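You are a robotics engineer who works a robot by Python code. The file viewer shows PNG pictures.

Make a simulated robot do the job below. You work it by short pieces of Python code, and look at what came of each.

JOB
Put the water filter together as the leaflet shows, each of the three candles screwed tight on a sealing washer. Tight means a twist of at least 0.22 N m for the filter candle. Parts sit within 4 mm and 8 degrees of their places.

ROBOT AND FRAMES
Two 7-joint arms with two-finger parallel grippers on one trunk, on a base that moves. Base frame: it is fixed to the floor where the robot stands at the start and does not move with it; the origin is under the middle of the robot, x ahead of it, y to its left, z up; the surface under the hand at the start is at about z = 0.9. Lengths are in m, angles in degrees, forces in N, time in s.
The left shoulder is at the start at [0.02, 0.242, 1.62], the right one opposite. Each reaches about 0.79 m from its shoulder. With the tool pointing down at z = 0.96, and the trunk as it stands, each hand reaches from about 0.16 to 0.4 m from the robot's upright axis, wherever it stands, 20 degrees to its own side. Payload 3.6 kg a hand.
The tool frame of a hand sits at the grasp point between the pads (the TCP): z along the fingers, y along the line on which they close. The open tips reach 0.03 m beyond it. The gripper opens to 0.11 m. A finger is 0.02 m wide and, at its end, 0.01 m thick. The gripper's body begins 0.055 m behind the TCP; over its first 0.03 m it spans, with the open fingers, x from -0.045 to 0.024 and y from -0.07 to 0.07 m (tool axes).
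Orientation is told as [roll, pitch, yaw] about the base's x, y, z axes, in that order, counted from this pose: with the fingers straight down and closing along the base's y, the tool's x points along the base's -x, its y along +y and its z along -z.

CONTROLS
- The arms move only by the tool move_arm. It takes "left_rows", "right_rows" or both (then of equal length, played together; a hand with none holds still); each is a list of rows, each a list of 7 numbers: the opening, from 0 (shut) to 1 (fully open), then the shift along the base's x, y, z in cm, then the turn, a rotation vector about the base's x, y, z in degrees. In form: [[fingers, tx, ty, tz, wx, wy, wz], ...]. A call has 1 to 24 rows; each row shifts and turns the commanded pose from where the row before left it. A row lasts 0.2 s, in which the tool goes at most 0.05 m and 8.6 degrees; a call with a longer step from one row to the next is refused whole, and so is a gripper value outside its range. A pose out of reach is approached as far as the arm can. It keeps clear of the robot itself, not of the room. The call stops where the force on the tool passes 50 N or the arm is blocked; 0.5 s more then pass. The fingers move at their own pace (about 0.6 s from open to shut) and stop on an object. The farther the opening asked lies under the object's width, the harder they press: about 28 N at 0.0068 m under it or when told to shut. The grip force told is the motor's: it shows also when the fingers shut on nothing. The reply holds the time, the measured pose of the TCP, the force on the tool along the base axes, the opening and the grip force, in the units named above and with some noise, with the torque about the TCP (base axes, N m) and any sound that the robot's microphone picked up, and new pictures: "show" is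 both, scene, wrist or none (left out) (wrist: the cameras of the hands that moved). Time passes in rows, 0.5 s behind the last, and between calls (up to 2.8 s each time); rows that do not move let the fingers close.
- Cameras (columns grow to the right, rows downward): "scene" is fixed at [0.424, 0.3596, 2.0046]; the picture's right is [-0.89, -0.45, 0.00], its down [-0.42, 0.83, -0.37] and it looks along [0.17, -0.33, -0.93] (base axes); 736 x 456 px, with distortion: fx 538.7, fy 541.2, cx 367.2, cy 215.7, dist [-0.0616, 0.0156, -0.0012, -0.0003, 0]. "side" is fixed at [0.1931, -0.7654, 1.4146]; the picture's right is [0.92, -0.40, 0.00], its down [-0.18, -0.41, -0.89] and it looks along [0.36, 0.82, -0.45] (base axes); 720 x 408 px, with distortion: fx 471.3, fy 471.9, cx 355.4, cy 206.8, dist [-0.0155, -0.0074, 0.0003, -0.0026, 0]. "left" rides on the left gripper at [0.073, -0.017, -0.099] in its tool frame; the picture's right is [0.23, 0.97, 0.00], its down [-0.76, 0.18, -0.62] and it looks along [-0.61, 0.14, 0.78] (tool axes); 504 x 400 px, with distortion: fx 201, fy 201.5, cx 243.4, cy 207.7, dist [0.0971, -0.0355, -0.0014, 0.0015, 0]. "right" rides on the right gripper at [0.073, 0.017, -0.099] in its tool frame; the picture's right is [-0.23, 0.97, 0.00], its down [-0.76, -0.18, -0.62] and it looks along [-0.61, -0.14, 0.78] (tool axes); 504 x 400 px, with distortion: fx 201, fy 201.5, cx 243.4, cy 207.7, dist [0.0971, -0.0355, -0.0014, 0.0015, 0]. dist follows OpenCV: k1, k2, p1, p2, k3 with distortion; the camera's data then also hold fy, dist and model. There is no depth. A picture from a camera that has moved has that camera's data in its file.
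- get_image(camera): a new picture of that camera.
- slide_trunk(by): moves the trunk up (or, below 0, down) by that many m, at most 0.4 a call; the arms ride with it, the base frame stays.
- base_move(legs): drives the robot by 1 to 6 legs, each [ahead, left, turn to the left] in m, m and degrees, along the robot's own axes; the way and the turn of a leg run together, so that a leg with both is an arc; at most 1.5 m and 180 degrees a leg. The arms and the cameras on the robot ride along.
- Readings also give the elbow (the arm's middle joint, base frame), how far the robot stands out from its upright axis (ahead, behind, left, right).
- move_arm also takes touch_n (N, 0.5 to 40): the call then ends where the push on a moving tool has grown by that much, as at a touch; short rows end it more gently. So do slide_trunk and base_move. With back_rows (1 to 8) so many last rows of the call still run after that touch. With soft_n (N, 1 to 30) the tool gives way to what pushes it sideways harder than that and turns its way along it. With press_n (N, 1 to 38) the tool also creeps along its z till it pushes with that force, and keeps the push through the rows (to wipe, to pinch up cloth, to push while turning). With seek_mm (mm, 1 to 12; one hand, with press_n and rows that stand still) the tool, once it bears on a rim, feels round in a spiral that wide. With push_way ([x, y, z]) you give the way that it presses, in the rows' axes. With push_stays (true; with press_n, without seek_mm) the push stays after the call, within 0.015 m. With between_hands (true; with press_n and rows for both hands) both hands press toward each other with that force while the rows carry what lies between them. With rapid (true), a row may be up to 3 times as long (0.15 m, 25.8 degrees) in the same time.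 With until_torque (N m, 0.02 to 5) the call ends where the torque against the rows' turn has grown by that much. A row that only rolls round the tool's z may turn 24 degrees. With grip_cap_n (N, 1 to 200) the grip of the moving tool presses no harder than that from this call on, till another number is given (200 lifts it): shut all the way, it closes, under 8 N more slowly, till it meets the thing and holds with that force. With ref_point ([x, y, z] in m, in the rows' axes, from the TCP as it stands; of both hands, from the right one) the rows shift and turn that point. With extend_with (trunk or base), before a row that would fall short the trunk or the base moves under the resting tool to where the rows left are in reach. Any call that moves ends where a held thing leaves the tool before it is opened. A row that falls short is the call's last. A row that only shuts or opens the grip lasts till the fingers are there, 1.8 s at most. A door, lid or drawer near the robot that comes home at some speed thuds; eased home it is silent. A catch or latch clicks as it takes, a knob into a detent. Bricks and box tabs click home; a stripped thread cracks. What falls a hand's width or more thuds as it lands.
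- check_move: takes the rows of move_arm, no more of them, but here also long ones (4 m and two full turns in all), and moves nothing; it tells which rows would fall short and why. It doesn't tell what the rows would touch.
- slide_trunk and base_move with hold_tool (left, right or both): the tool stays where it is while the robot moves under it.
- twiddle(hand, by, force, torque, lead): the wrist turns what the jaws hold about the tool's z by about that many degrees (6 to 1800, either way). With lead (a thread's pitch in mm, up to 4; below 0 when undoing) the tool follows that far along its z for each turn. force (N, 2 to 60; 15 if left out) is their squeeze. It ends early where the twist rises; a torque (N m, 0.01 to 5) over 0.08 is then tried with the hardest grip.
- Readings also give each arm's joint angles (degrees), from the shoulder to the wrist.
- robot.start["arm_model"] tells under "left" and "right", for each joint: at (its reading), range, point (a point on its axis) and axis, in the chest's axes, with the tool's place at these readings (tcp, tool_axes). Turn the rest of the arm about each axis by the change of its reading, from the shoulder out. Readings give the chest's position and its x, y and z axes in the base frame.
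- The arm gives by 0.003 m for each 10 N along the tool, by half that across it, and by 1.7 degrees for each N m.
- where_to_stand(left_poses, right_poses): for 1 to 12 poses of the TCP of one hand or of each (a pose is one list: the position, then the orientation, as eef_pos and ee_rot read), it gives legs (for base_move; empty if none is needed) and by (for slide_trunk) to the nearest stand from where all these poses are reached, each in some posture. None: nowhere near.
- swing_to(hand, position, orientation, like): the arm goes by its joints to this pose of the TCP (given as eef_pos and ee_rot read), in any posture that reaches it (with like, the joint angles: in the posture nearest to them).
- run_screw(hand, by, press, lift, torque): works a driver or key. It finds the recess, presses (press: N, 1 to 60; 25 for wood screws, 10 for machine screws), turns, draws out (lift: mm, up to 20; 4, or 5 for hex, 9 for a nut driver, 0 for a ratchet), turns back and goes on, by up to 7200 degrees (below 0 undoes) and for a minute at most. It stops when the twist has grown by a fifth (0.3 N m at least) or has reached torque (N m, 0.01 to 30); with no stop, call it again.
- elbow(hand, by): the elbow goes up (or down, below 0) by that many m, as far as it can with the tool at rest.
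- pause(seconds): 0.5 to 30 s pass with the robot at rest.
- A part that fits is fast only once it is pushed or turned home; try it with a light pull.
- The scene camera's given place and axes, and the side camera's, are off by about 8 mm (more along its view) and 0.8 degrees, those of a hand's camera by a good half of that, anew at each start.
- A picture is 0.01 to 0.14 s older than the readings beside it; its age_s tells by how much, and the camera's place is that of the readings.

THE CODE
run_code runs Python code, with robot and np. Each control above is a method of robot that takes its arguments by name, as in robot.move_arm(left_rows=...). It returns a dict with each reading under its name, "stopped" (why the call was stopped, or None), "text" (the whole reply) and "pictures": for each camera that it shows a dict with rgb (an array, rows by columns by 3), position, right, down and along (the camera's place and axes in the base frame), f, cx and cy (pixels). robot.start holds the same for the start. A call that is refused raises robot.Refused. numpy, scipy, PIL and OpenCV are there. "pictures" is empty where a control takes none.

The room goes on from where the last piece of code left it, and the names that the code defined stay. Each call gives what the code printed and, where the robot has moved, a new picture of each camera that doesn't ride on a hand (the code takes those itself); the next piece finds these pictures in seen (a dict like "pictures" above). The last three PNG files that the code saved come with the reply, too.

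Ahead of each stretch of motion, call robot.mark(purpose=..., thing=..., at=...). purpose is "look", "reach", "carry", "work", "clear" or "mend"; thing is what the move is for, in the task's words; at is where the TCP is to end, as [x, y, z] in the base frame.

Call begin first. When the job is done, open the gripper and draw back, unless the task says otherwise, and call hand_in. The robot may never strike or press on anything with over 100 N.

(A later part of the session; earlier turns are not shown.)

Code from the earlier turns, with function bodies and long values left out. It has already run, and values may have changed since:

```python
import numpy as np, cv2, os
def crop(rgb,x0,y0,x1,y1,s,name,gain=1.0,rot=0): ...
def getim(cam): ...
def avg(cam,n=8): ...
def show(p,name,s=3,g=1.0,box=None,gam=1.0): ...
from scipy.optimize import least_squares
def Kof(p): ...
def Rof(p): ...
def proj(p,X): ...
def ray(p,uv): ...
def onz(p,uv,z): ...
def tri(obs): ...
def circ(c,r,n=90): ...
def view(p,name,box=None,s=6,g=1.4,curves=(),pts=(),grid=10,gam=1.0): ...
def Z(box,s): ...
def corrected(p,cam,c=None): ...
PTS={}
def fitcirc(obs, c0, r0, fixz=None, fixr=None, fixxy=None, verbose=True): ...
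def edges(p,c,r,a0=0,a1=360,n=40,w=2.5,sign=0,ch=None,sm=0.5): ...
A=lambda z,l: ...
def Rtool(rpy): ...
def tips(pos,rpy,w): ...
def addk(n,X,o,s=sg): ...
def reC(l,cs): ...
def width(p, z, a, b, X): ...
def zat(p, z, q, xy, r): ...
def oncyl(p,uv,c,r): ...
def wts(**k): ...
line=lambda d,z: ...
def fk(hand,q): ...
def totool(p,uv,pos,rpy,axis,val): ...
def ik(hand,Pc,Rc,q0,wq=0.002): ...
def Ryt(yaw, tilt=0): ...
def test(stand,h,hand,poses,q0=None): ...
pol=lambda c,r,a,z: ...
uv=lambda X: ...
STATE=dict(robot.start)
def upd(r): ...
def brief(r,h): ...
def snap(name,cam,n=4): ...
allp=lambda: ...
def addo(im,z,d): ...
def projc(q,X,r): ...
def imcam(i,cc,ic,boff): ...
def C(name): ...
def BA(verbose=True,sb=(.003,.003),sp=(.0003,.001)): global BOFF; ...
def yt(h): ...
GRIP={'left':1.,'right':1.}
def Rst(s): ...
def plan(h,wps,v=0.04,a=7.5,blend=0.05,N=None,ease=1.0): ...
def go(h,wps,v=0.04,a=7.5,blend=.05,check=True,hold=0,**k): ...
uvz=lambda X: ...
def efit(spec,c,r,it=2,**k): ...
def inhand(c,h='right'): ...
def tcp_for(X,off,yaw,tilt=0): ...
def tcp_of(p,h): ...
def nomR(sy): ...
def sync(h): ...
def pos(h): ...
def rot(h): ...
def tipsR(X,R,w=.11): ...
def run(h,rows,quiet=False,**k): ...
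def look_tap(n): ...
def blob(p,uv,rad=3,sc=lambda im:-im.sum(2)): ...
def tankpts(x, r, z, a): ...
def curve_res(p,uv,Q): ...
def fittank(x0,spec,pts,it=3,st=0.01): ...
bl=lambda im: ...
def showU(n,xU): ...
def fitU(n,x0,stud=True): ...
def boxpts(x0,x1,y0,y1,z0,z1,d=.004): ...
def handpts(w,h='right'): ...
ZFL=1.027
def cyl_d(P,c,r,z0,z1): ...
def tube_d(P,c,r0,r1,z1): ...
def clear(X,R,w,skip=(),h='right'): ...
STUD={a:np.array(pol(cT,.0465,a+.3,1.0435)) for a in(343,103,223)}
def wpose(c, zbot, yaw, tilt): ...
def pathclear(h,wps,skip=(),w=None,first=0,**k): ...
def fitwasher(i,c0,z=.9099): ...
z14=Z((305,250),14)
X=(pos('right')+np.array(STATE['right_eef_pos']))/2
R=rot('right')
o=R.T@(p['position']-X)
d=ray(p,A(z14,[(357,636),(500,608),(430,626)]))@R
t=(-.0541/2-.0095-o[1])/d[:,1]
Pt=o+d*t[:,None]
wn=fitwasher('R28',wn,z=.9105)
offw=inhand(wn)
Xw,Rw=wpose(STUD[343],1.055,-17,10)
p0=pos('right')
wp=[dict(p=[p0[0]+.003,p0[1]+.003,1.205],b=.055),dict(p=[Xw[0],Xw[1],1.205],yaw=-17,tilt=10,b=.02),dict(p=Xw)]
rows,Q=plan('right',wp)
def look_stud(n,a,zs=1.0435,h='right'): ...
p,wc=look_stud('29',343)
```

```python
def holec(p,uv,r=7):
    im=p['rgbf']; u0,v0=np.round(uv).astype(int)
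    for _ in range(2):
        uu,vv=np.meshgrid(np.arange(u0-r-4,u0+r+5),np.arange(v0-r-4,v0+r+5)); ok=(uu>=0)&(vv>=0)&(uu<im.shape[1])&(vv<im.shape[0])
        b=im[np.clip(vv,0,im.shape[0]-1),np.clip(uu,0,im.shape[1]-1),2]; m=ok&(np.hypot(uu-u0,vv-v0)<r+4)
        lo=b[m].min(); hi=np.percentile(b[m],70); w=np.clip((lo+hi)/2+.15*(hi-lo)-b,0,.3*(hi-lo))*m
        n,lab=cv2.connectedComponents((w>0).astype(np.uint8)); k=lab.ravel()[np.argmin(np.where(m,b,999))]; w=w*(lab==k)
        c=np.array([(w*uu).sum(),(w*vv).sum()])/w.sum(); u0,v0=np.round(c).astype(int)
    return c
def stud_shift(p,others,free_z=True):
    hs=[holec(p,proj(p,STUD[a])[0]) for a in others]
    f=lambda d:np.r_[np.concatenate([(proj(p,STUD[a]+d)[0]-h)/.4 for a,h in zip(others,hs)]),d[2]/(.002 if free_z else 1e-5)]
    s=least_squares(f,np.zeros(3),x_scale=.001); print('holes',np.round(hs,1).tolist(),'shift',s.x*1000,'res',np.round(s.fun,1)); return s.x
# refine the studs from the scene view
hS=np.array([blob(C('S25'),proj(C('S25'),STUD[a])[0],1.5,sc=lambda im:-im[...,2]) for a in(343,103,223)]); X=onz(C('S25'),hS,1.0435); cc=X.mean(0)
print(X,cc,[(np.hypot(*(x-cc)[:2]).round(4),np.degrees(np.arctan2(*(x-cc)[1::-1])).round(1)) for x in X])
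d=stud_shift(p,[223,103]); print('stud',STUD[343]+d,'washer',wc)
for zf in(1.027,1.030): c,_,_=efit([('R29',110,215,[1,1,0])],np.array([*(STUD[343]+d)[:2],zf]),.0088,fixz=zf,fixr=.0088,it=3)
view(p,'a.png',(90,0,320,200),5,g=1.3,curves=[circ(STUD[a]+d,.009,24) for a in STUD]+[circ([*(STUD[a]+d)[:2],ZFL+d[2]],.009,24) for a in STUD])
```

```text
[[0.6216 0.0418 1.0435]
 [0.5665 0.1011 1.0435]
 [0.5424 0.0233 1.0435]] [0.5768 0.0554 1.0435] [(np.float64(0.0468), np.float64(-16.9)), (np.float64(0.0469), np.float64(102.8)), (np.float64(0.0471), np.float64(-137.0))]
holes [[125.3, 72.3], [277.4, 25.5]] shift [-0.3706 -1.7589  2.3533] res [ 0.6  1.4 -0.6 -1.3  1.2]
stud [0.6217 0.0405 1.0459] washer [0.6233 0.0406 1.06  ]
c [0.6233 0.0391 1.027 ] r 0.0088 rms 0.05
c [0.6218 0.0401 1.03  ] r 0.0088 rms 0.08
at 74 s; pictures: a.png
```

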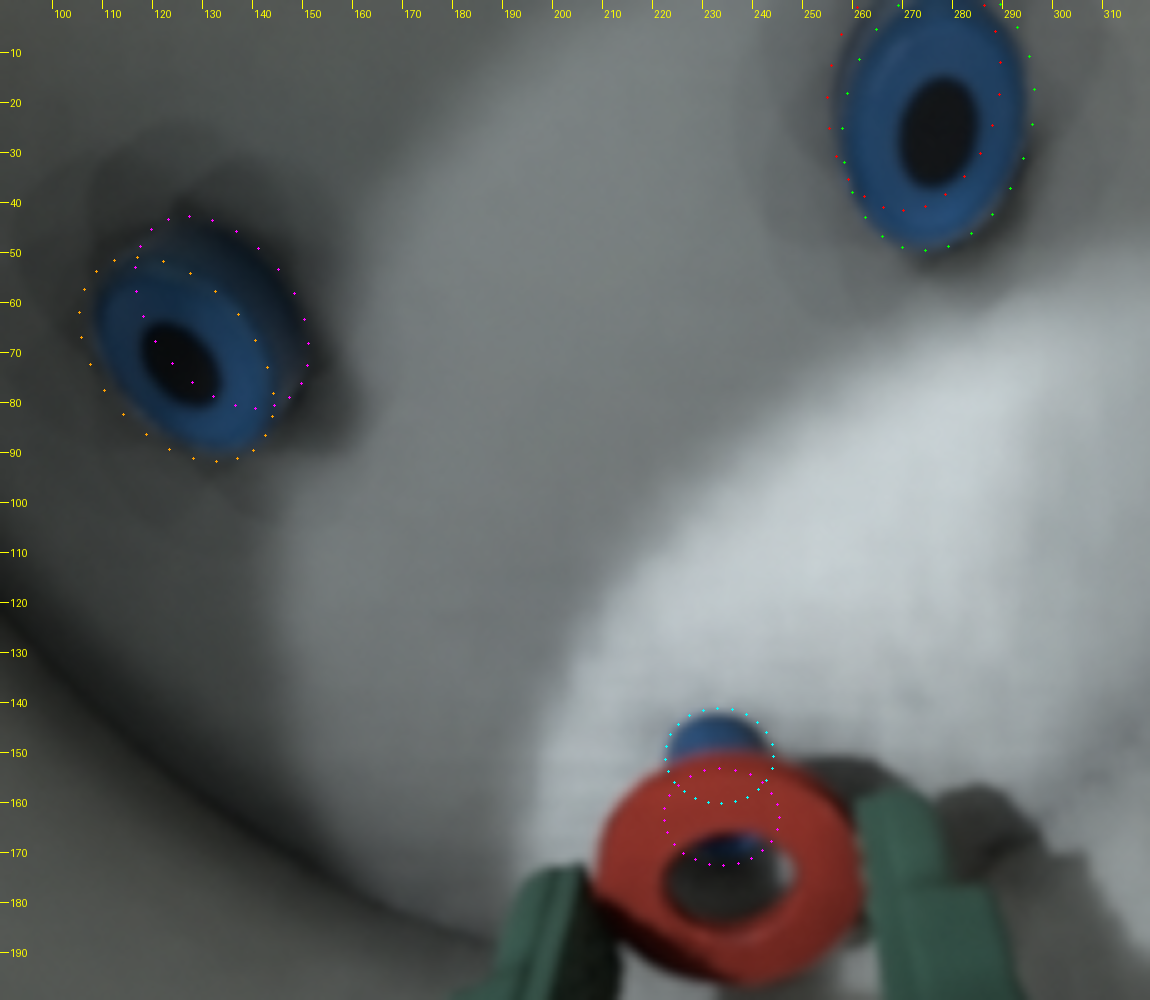

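```python
cT=np.array([.5770,.0554]); STUD={a:np.array(pol(cT,.0469,a,1.0435)) for a in(343,103,223)}
r=run('right',[[0,-.07,0,-.45,0,0,0],[0,-.05,0,-.45,0,0,0]]+[[0,0,0,-.45,0,0,0]]*5,touch_n=2.5)
p,wc=look_stud('30',343); print(wc)
```

```text
t 76.1 stop: stopped in row 7 (right hand): the force on the tool changed by as much as was asked; the commanded pose now lies on the row's line, as far along as the tool got | pos [0.6194, 0.0433, 1.0607] rot [-0.1, -10.1, -17.2] F [1.5, -1.0, -0.5] T [0.0, -0.05, -0.03] w 0.0393 gf 12.4 q [88.8, 4.4, -95.3, 80.9, 106.4, -98.4, 110.3] elb [0.4251, -0.1843, 1.2815]
    ["right joints allow a turn about the tool's z of: [90.0, -280.0]", "stopped in row 7 (right hand): the force on the tool changed by as much as was asked; the commanded pose now lies on the row's line, as far along as the tool got"]
   tcp [0.6188 0.0421 1.061 ] [-17.17  10.14  -0.02]
[0.6217 0.04   1.0326]
at 76 s; pictures: scene, side, a.png, b.png
```

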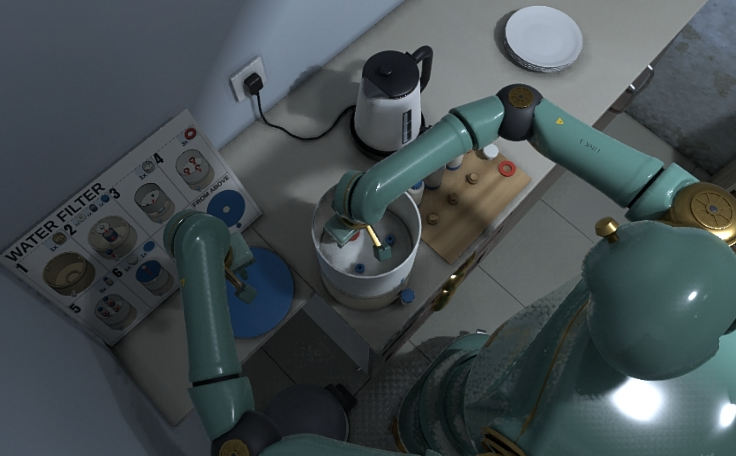

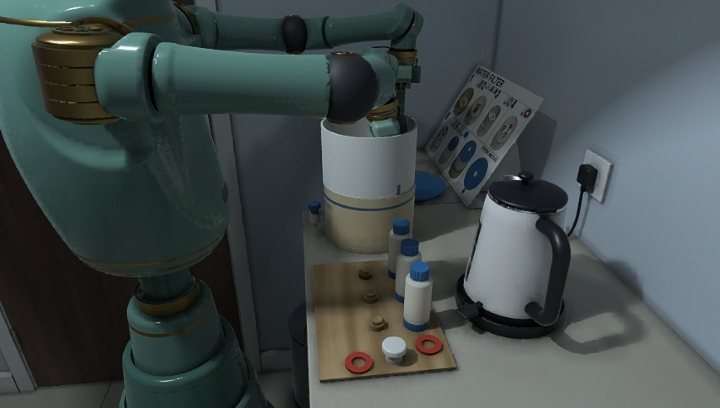

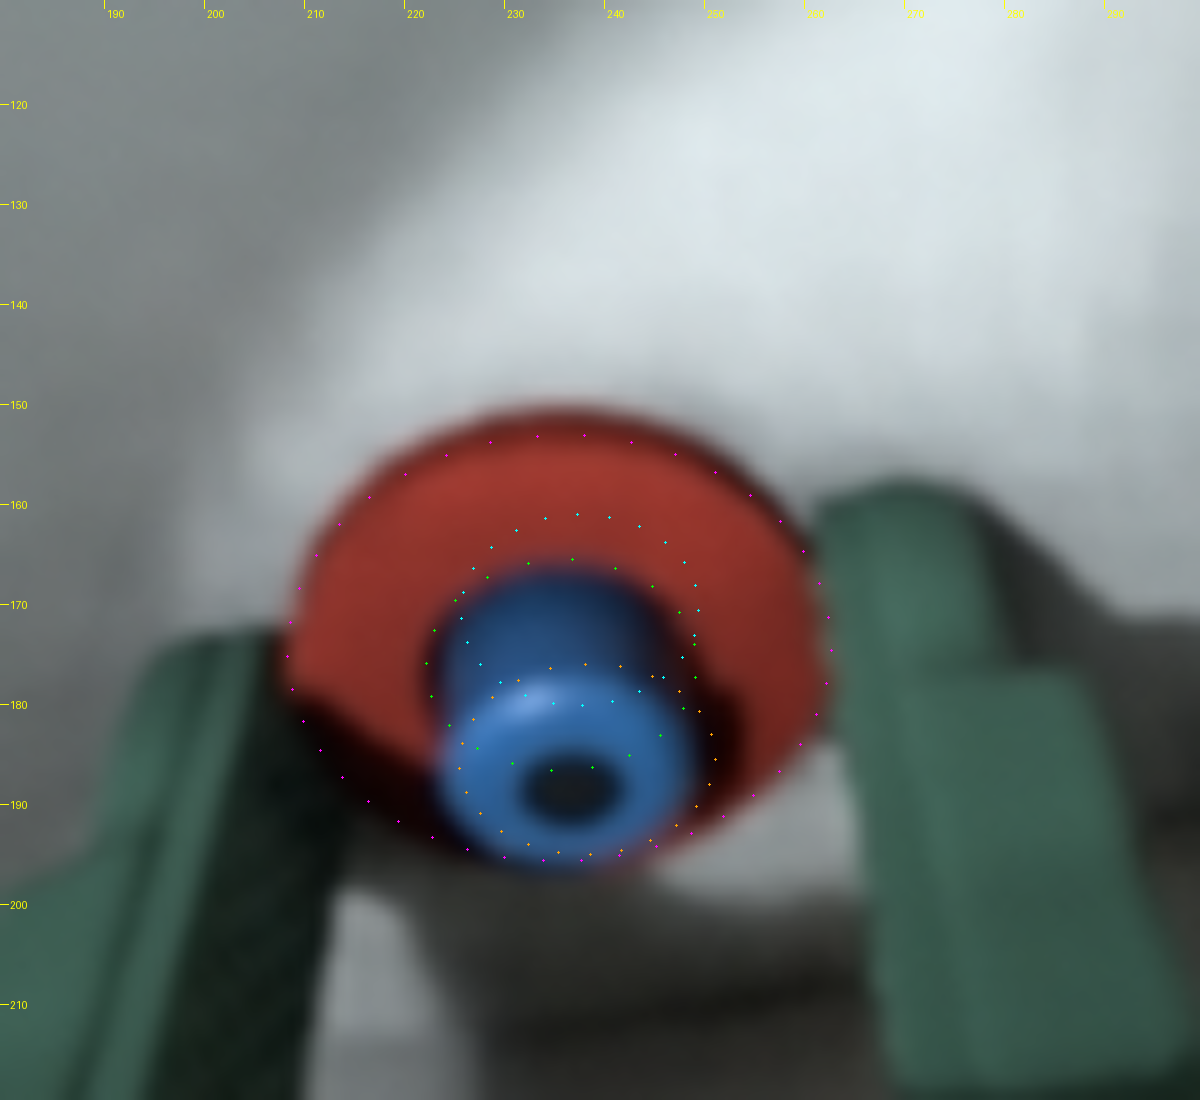

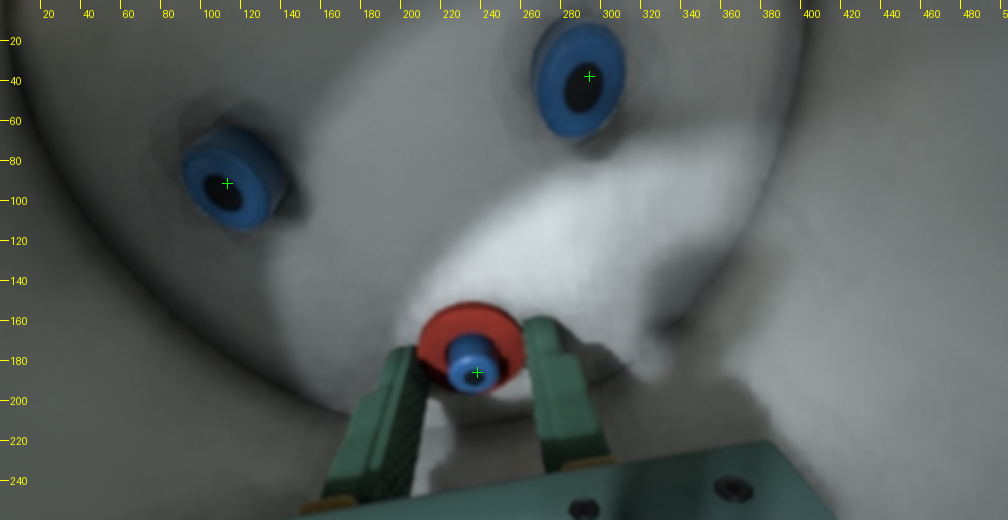

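```python
ZFL=1.028; ZB=.9065   # lowest finger corner (model) when it touches the board
for yaw,tilt in[(50,12),(50,13),(55,13),(60,13),(45,13)]: print(yaw,tilt,clear(*wpose(PTS['w3'],ZB,yaw,tilt),.053),clear(*wpose(STUD[103],ZFL,103,tilt),.05)[:2])
robot.mark(purpose='clear',thing='sealing washer',at=[.619,.042,1.2])
r=run('right',[[.46,0,0,0,0,0,0]],quiet=True)
W3,_=wpose(PTS['w3'],ZB,50,13); p0=pos('right')
wp=[dict(p=[p0[0],p0[1],1.215],b=.03),dict(p=[.55,-.13,1.19],yaw=15,g=.48,b=.06),dict(p=[W3[0]-.003,W3[1]-.006,1.08],yaw=50,tilt=13,b=.04),dict(p=[W3[0],W3[1],W3[2]+.016])]
if pathclear('right',wp)>5:
    robot.mark(purpose='reach',thing='sealing washer',at=W3.tolist())
    r=go('right',wp,hold=1)
    snap('R31','right'); snap('S31','scene'); snap('D31','side')
    view(C('R31'),'a.png',(130,70,380,250),5,g=1.5,curves=[circ(PTS['w3'],.02,40),circ(PTS['w3'],.01,20)])
    view(C('S31'),'c.png',(300,165,430,320),6,g=1.3,pts=list(STUD.values()))
    view(C('D31'),'b.png',(340,220,500,390),6,g=1.5,pts=[PTS[k] for k in('w2','w3','cA','cB','cC','knob')])
```

```text
50 12 [(6.8, 'box', 'cC'), (9.7, 'fing', 'lidknob'), (14.9, 'fing', 'cC'), (18.9, 'body', 'cC')] [(10.8, 'cam', 'tank'), (15.3, 'box', 'tank')]
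50 13 [(8.3, 'box', 'cC'), (9.3, 'fing', 'lidknob'), (14.9, 'fing', 'cC'), (20.5, 'body', 'cC')] [(9.0, 'cam', 'tank'), (16.8, 'body', 'tank')]
55 13 [(6.1, 'fing', 'lidknob'), (8.6, 'box', 'cC'), (17.3, 'fing', 'cC'), (22.6, 'body', 'cC')] [(9.0, 'cam', 'tank'), (16.8, 'body', 'tank')]
60 13 [(3.3, 'fing', 'lidknob'), (9.0, 'box', 'cC'), (19.7, 'fing', 'cC'), (21.8, 'fing', 'switch')] [(9.0, 'cam', 'tank'), (16.8, 'body', 'tank')]
45 13 [(8.3, 'box', 'cC'), (12.4, 'fing', 'cC'), (12.6, 'fing', 'lidknob'), (18.0, 'body', 'cC')] [(9.0, 'cam', 'tank'), (16.8, 'body', 'tank')]
rows 18 min clear [(9.7, 'box', 'cC', 17.0), (12.9, 'box', 'tank', 0.0), (14.5, 'box', 'cC', 16.7)]
t 80.8 stop: None | pos [0.5066, -0.3148, 0.955] rot [0.0, -13.0, 50.3] F [0.4, -0.3, -0.2] T [0.01, 0.03, -0.01] w 0.0525 gf 0.1 q [52.7, 59.1, -64.3, 91.9, 101.5, -83.1, -13.6] elb [0.1971, -0.3939, 1.1986]
    ["right joints allow a turn about the tool's z of: [190.0, -160.0]"]
   tcp [ 0.506  -0.3162  0.9549] [50.17 12.76  0.01]
   err mm [1.3 1.5 0.9] rows 19
at 81 s; pictures: scene, side, a.png, c.png, b.png
```

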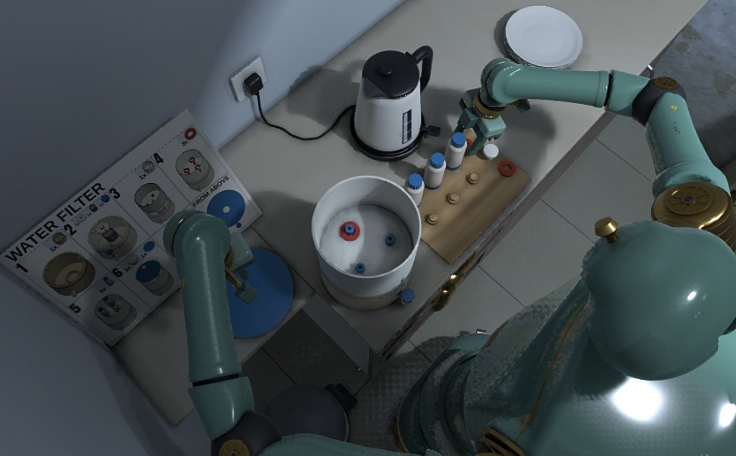

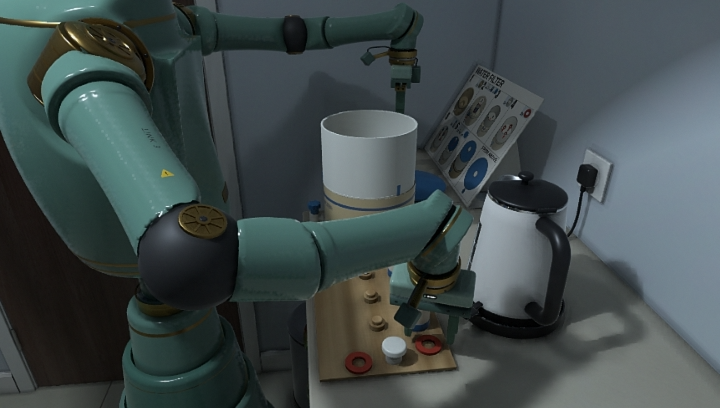

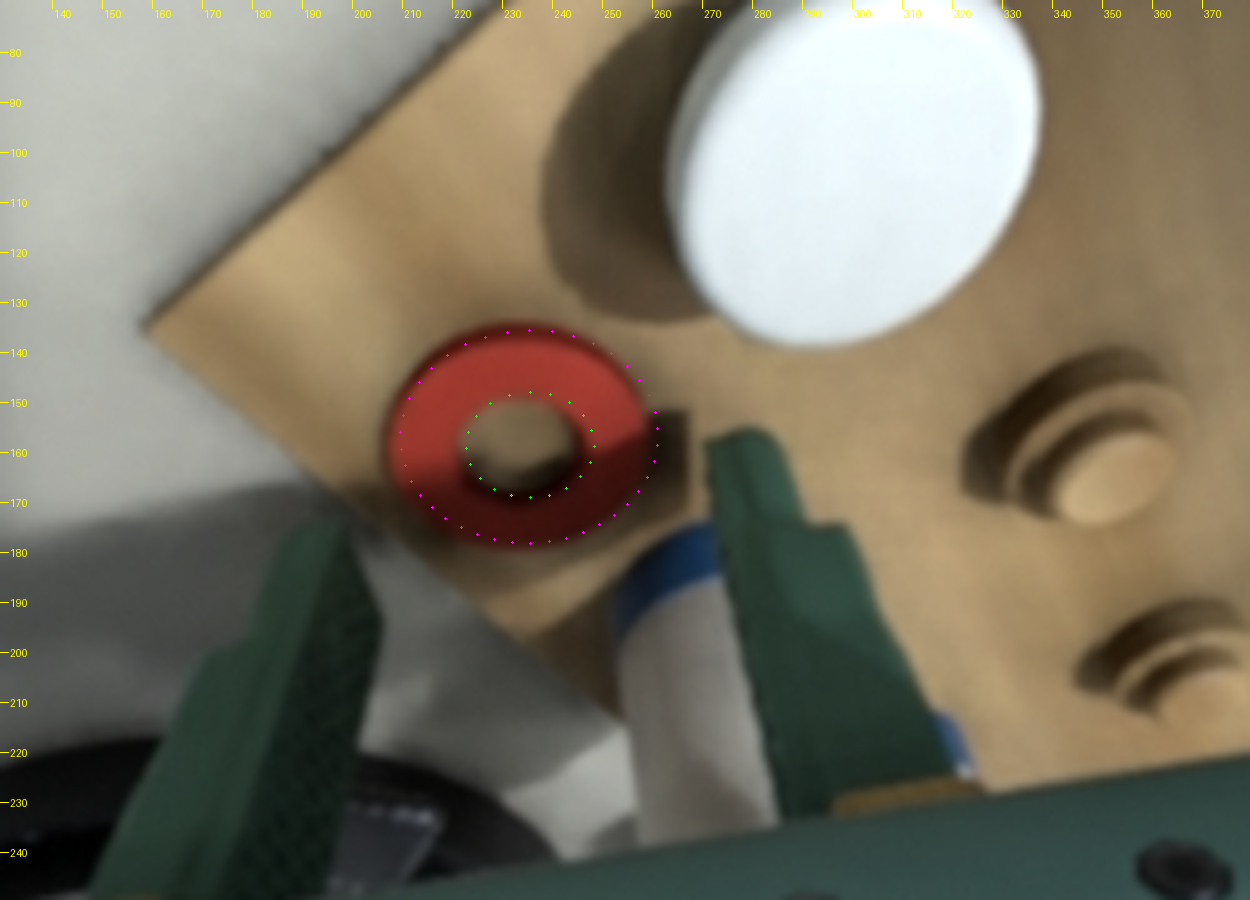

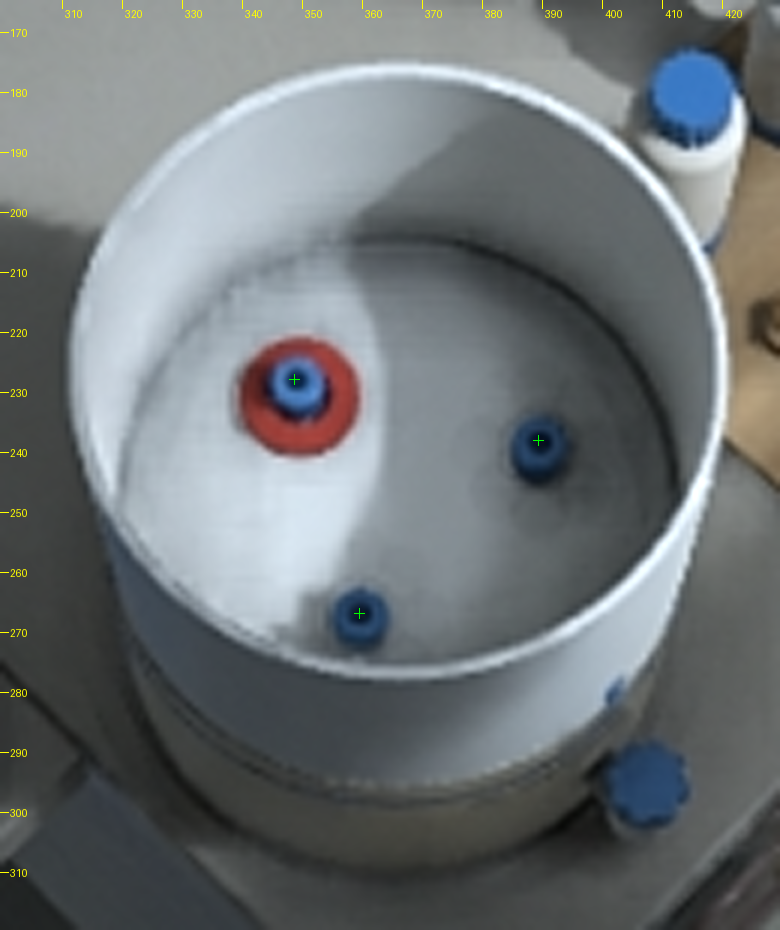

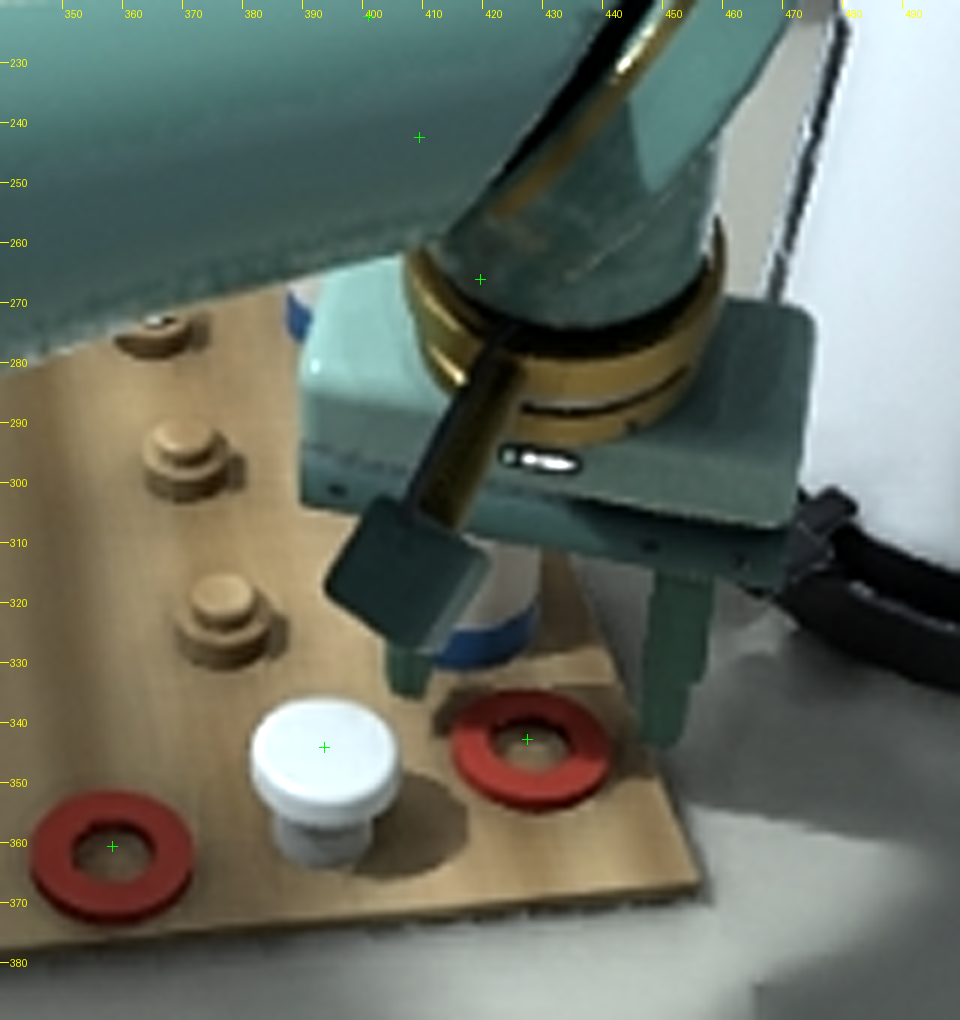

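```python
def pick_washer(img,c0,yaw,tilt,n):
    global offw
    wn=fitwasher(img,c0,z=.9105); X,R=wpose(wn,ZB,yaw,tilt); X=X-R@np.array([0,-.0011,0]); d=(X-pos('right'))*100; print('need',d)
    g=GRIP['right']; k=int(np.ceil((-d[2]+.45)/.45))
    rows=[[g,d[0]*f*.8,d[1]*f*.8,-.45,0,0,0] for f in([.6,.4]+[0]*(k-2))]
    r=run('right',rows,touch_n=2.5)
    low=(pos('right')+rot('right')@np.array([.01*np.sign(tilt),0,.03]))[2]; print('low corner',low)
    if low<ZB+.0025:
        r=run('right',[[0,0,0,0,0,0,0]],grip_cap_n=14)
    snap('R'+n,'right'); wn=fitwasher('R'+n,wn,z=.9105); offw=inhand(wn); print(offw)
    view(C('R'+n),'a.png',(170,110,310,240),7,g=1.6,curves=[circ(wn,.02,40),circ(wn,.01,20)])
pick_washer('R31',PTS['w3'],50,13,'32')
def washer_path(a,yaw,tilt,mid):
    R=Ryt(yaw,tilt); X=np.array([*STUD[a][:2],1.060])-R@(offw*[1,0,1]); p0=pos('right')
    return [dict(p=[p0[0]-.003,p0[1]-.005,1.10],b=.05)]+mid+[dict(p=[X[0],X[1],1.21],yaw=yaw,tilt=tilt,b=.02),dict(p=X)],X
wp,Xw=washer_path(103,103,13,[dict(p=[.535,-.12,1.215],yaw=75,b=.06)])
pathclear('right',wp,w=.04); rows,Q=plan('right',wp); print(robot.check_move(right_rows=rows)['text'])
```

```text
hole [ 0.5082 -0.3163  0.9105] 0.009 outer [ 0.5082 -0.3158  0.9105] 0.0205
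need [-0.1471 -0.2507 -1.6894]
t 82.4 stop: stopped in row 5 (right hand): the force on the tool changed by as much as was asked; the commanded pose now lies on the row's line, as far along as the tool got | pos [0.5047, -0.3186, 0.9384] rot [-0.1, -12.9, 50.1] F [0.1, -0.7, 2.0] T [0.02, 0.04, 0.01] w 0.0525 gf 0.1 q [51.1, 58.3, -64.3, 89.9, 100.2, -81.0, -15.8] elb [0.1976, -0.3937, 1.1907]
    ["right joints allow a turn about the tool's z of: [190.0, -150.0]", "stopped in row 5 (right hand): the force on the tool changed by as much as was asked; the commanded pose now lies on the row's line, as far along as the tool got"]
   tcp [ 0.5046 -0.3194  0.9398] [50.13 12.93  0.03]
low corner 0.9083512974473383
t 83.7 stop: None | pos [0.5033, -0.3193, 0.939] rot [-0.1, -13.2, 50.1] F [0.5, 0.1, 1.2] T [0.02, 0.03, 0.01] w 0.0392 gf 12.7 q [50.9, 58.6, -64.1, 90.1, 100.3, -80.5, -16.1] elb [0.1961, -0.3895, 1.1928]
    ["right joints allow a turn about the tool's z of: [190.0, -150.0]"]
   tcp [ 0.5053 -0.319   0.9404] [50.07 13.23 -0.  ]
hole [ 0.5107 -0.3144  0.9105] 0.0097 outer [ 0.5101 -0.3147  0.9105] 0.0204
[ 0.0003 -0.0011  0.0307]
rows 19 min clear [(15.4, 'box', 'cC', 0.0), (16.7, 'fing', 'cC', 0.3), (17.2, 'fing', 'cC', 0.7)]
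every row is in reach
at 84 s; pictures: scene, side, a.png
```

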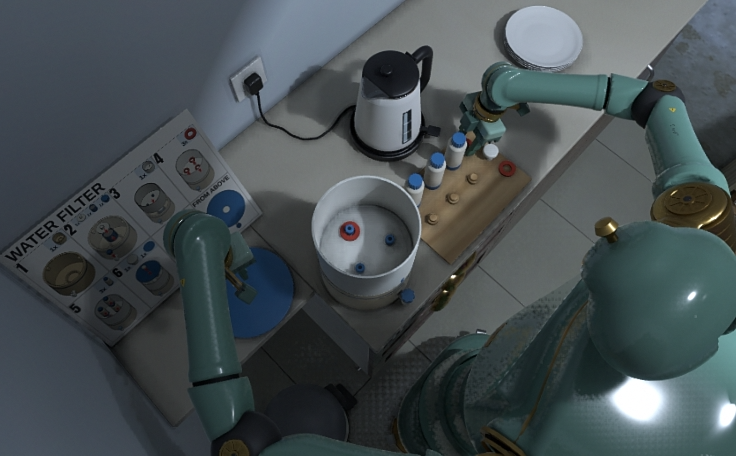

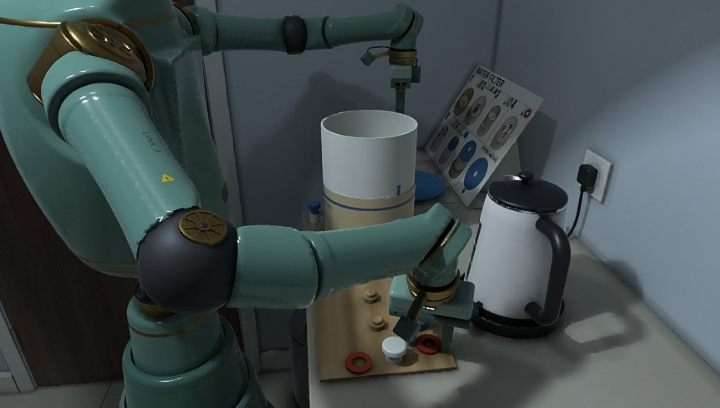

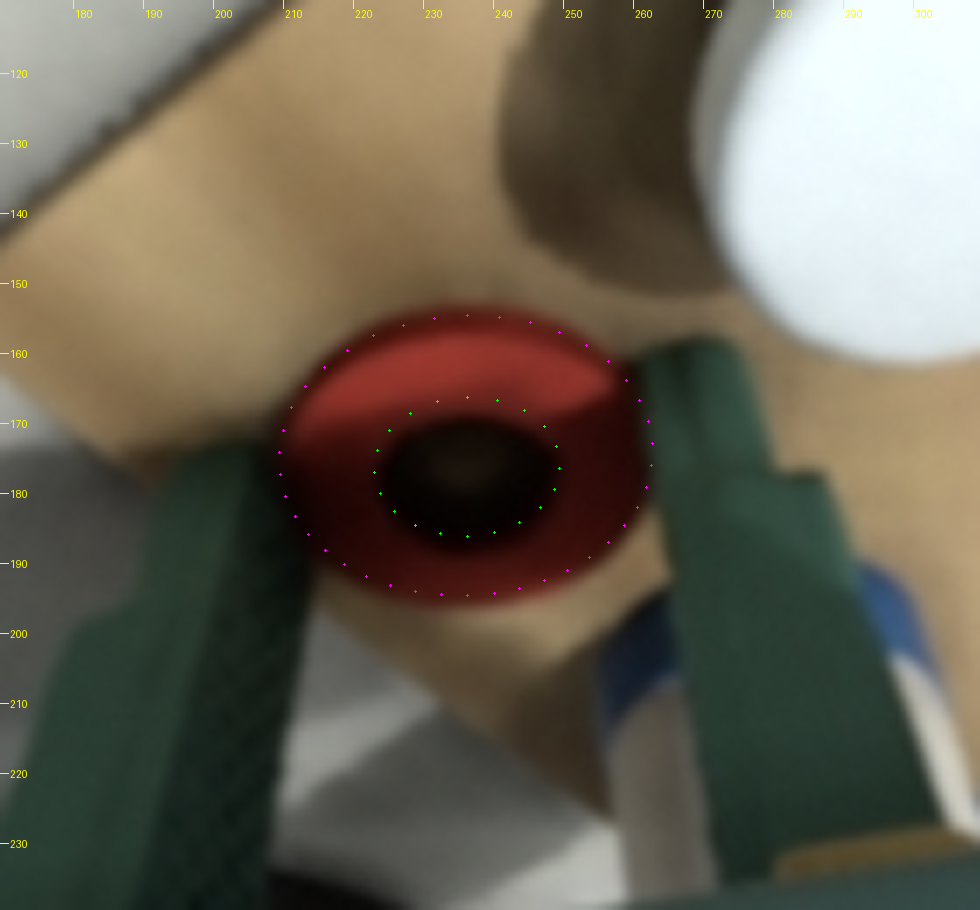

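```python
offw=inhand(onz(C('R32'),[[236,178.4]],pos('right')[2]-.0287)[0]); print(offw)
wp,Xw=washer_path(103,103,13,[dict(p=[.535,-.12,1.215],yaw=75,b=.06)])
if pathclear('right',wp,w=.04)>6:
    robot.mark(purpose='carry',thing='sealing washer',at=[float(Xw[0]),float(Xw[1]),1.061])
    r=go('right',wp,hold=1)
    p,wc=look_stud('33',103)
    d=stud_shift(p,[223]); print('stud',STUD[103]+d,'washer',wc)
```

```text
[-0.0003 -0.0015  0.0296]
rows 19 min clear [(15.4, 'box', 'cC', 0.0), (16.7, 'fing', 'cC', 0.3), (17.2, 'fing', 'cC', 0.7)]
t 88.3 stop: None | pos [0.5674, 0.0937, 1.0864] rot [0.0, -12.7, 103.2] F [0.2, -0.4, 0.5] T [0.0, -0.03, 0.0] w 0.0392 gf 12.1 q [75.6, 4.1, -73.5, 85.3, 116.5, -114.1, -3.2] elb [0.4136, -0.1823, 1.216]
    ["right joints allow a turn about the tool's z of: [220.0, -190.0]"]
   tcp [0.5678 0.0933 1.0847] [103.24  12.86  -0.07]
   err mm [-0.2 -1.  -4.1] rows 20
holes [[279.4, 37.1]] shift [ 2.5424 -0.0206 -0.    ] res [ 0. -0. -0.]
stud [0.569  0.1011 1.0435] washer [0.5677 0.1004 1.0559]
at 88 s; pictures: scene, side, a.png, b.png
```

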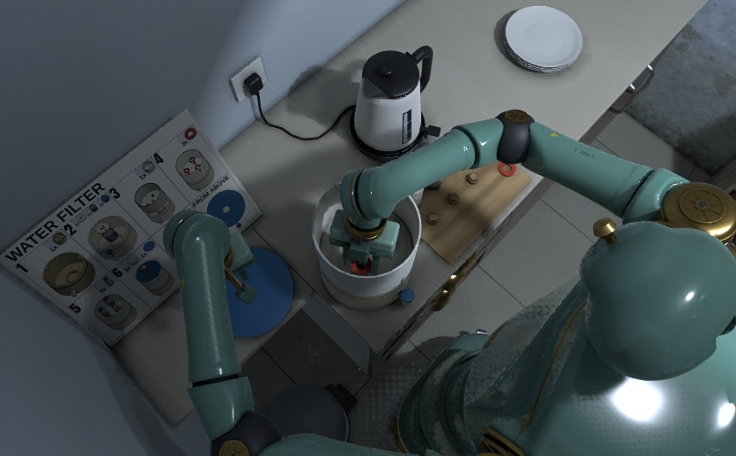

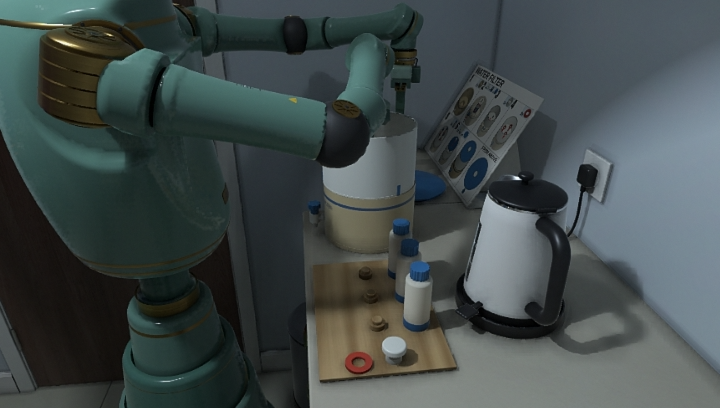

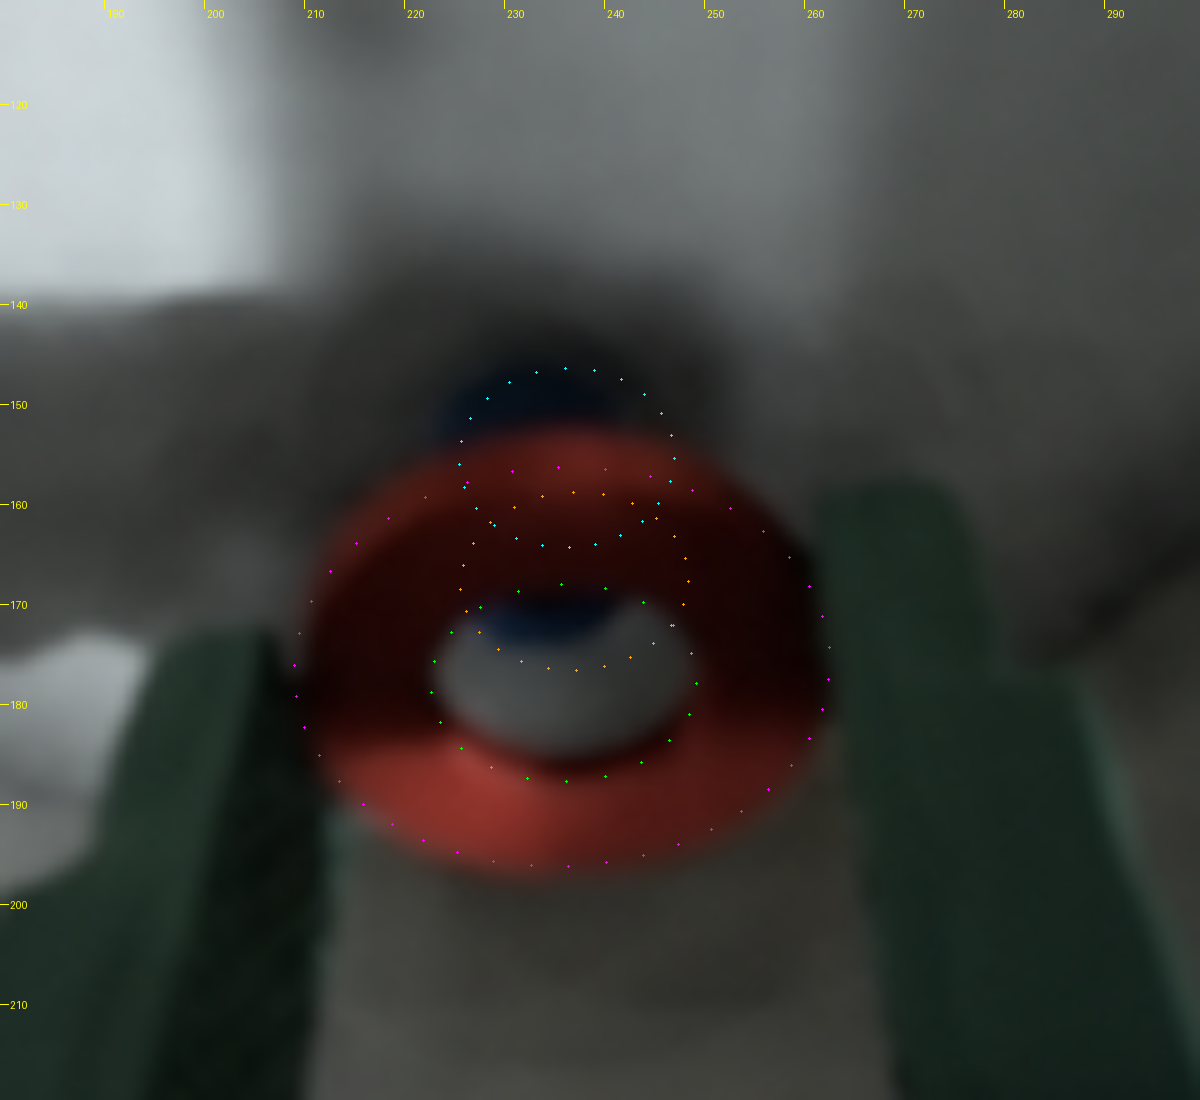

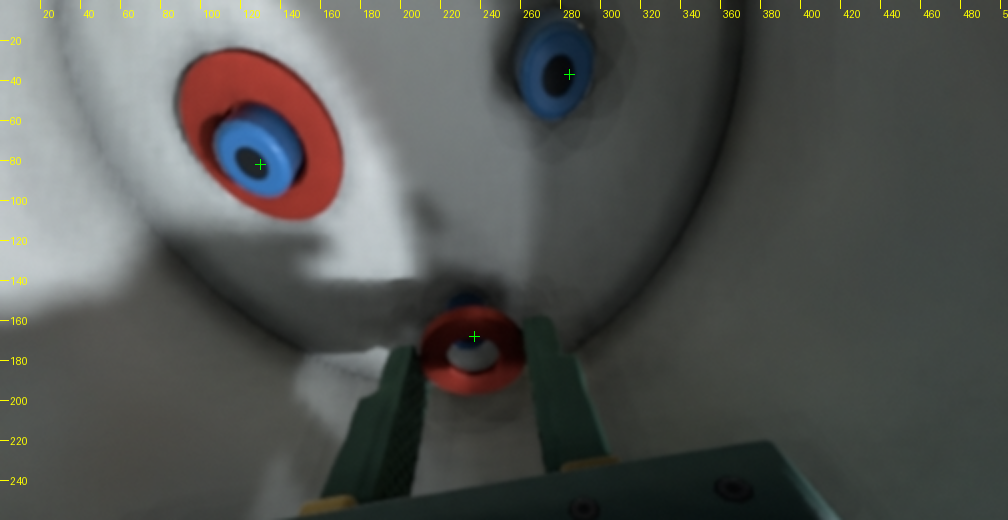

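```python
h1=holec(p,np.array([125.5,81]),r=5); h2=holec(p,np.array([279.4,37.1]))
def shift2(p,obs):
    f=lambda d:np.r_[np.concatenate([(proj(p,STUD[a]+d)[0]-h)/.5 for a,h in obs]),d[2]/.002]
    s=least_squares(f,np.zeros(3),x_scale=.001); print('shift',s.x*1000,'res',np.round(s.fun,1)); return s.x
print(h1,h2); d=shift2(p,[(343,h1),(223,h2)]); print('stud',STUD[103]+d,'washer',wc,'need',(STUD[103]+d-wc)*1000)
view(p,'a.png',(205,130,270,205),14,g=3,curves=[circ(wc,.02,40),circ(wc,.01,20),circ(STUD[103]+d,.008,24),circ([*(STUD[103]+d)[:2],ZFL+d[2]],.0088,24)])
```

```text
[125.3886  81.2559] [279.3915  37.0625]
shift [ 2.4926  0.003  -0.4097] res [ 0.1  0.5 -0.1 -0.4 -0.2]
stud [0.5689 0.1011 1.0431] washer [0.5677 0.1004 1.0559] need [  1.2193   0.7484 -12.823 ]
at 88 s; pictures: a.png
```

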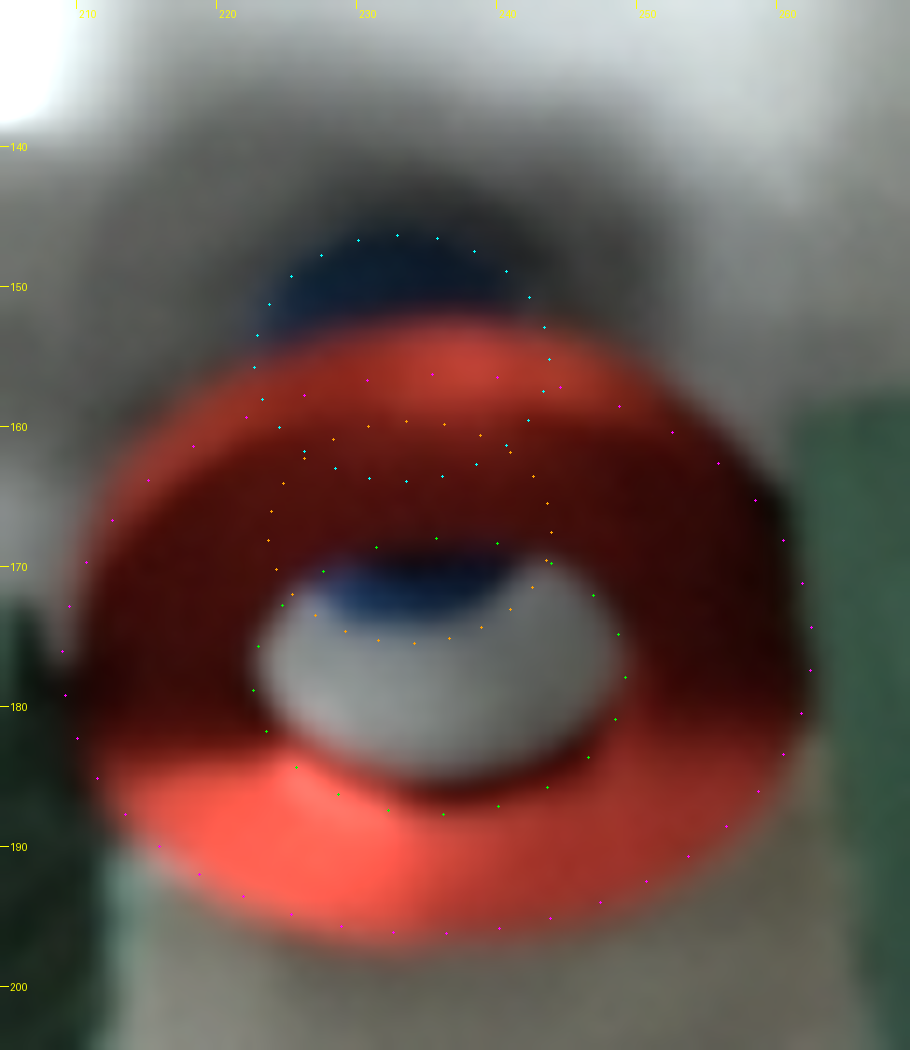

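```python
r=run('right',[[0,.11,-.02,-.4,0,0,0]]+[[0,0,0,-.45,0,0,0]]*6,touch_n=2.5)
p,wc=look_stud('34',103); print(wc)
```

```text
t 89.8 stop: stopped in row 5 (right hand): the force on the tool changed by as much as was asked; the commanded pose now lies on the row's line, as far along as the tool got | pos [0.5681, 0.0934, 1.0735] rot [0.0, -12.7, 103.2] F [0.8, -0.5, 0.7] T [-0.01, -0.03, -0.01] w 0.0392 gf 12.4 q [74.1, 3.9, -73.8, 84.6, 114.5, -113.1, -4.6] elb [0.4144, -0.1811, 1.2106]
    ["right joints allow a turn about the tool's z of: [220.0, -190.0]", "stopped in row 5 (right hand): the force on the tool changed by as much as was asked; the commanded pose now lies on the row's line, as far along as the tool got"]
   tcp [0.5688 0.0936 1.0736] [103.24  12.83  -0.09]
[0.5687 0.1007 1.0449]
at 90 s; pictures: scene, side, a.png, b.png
```

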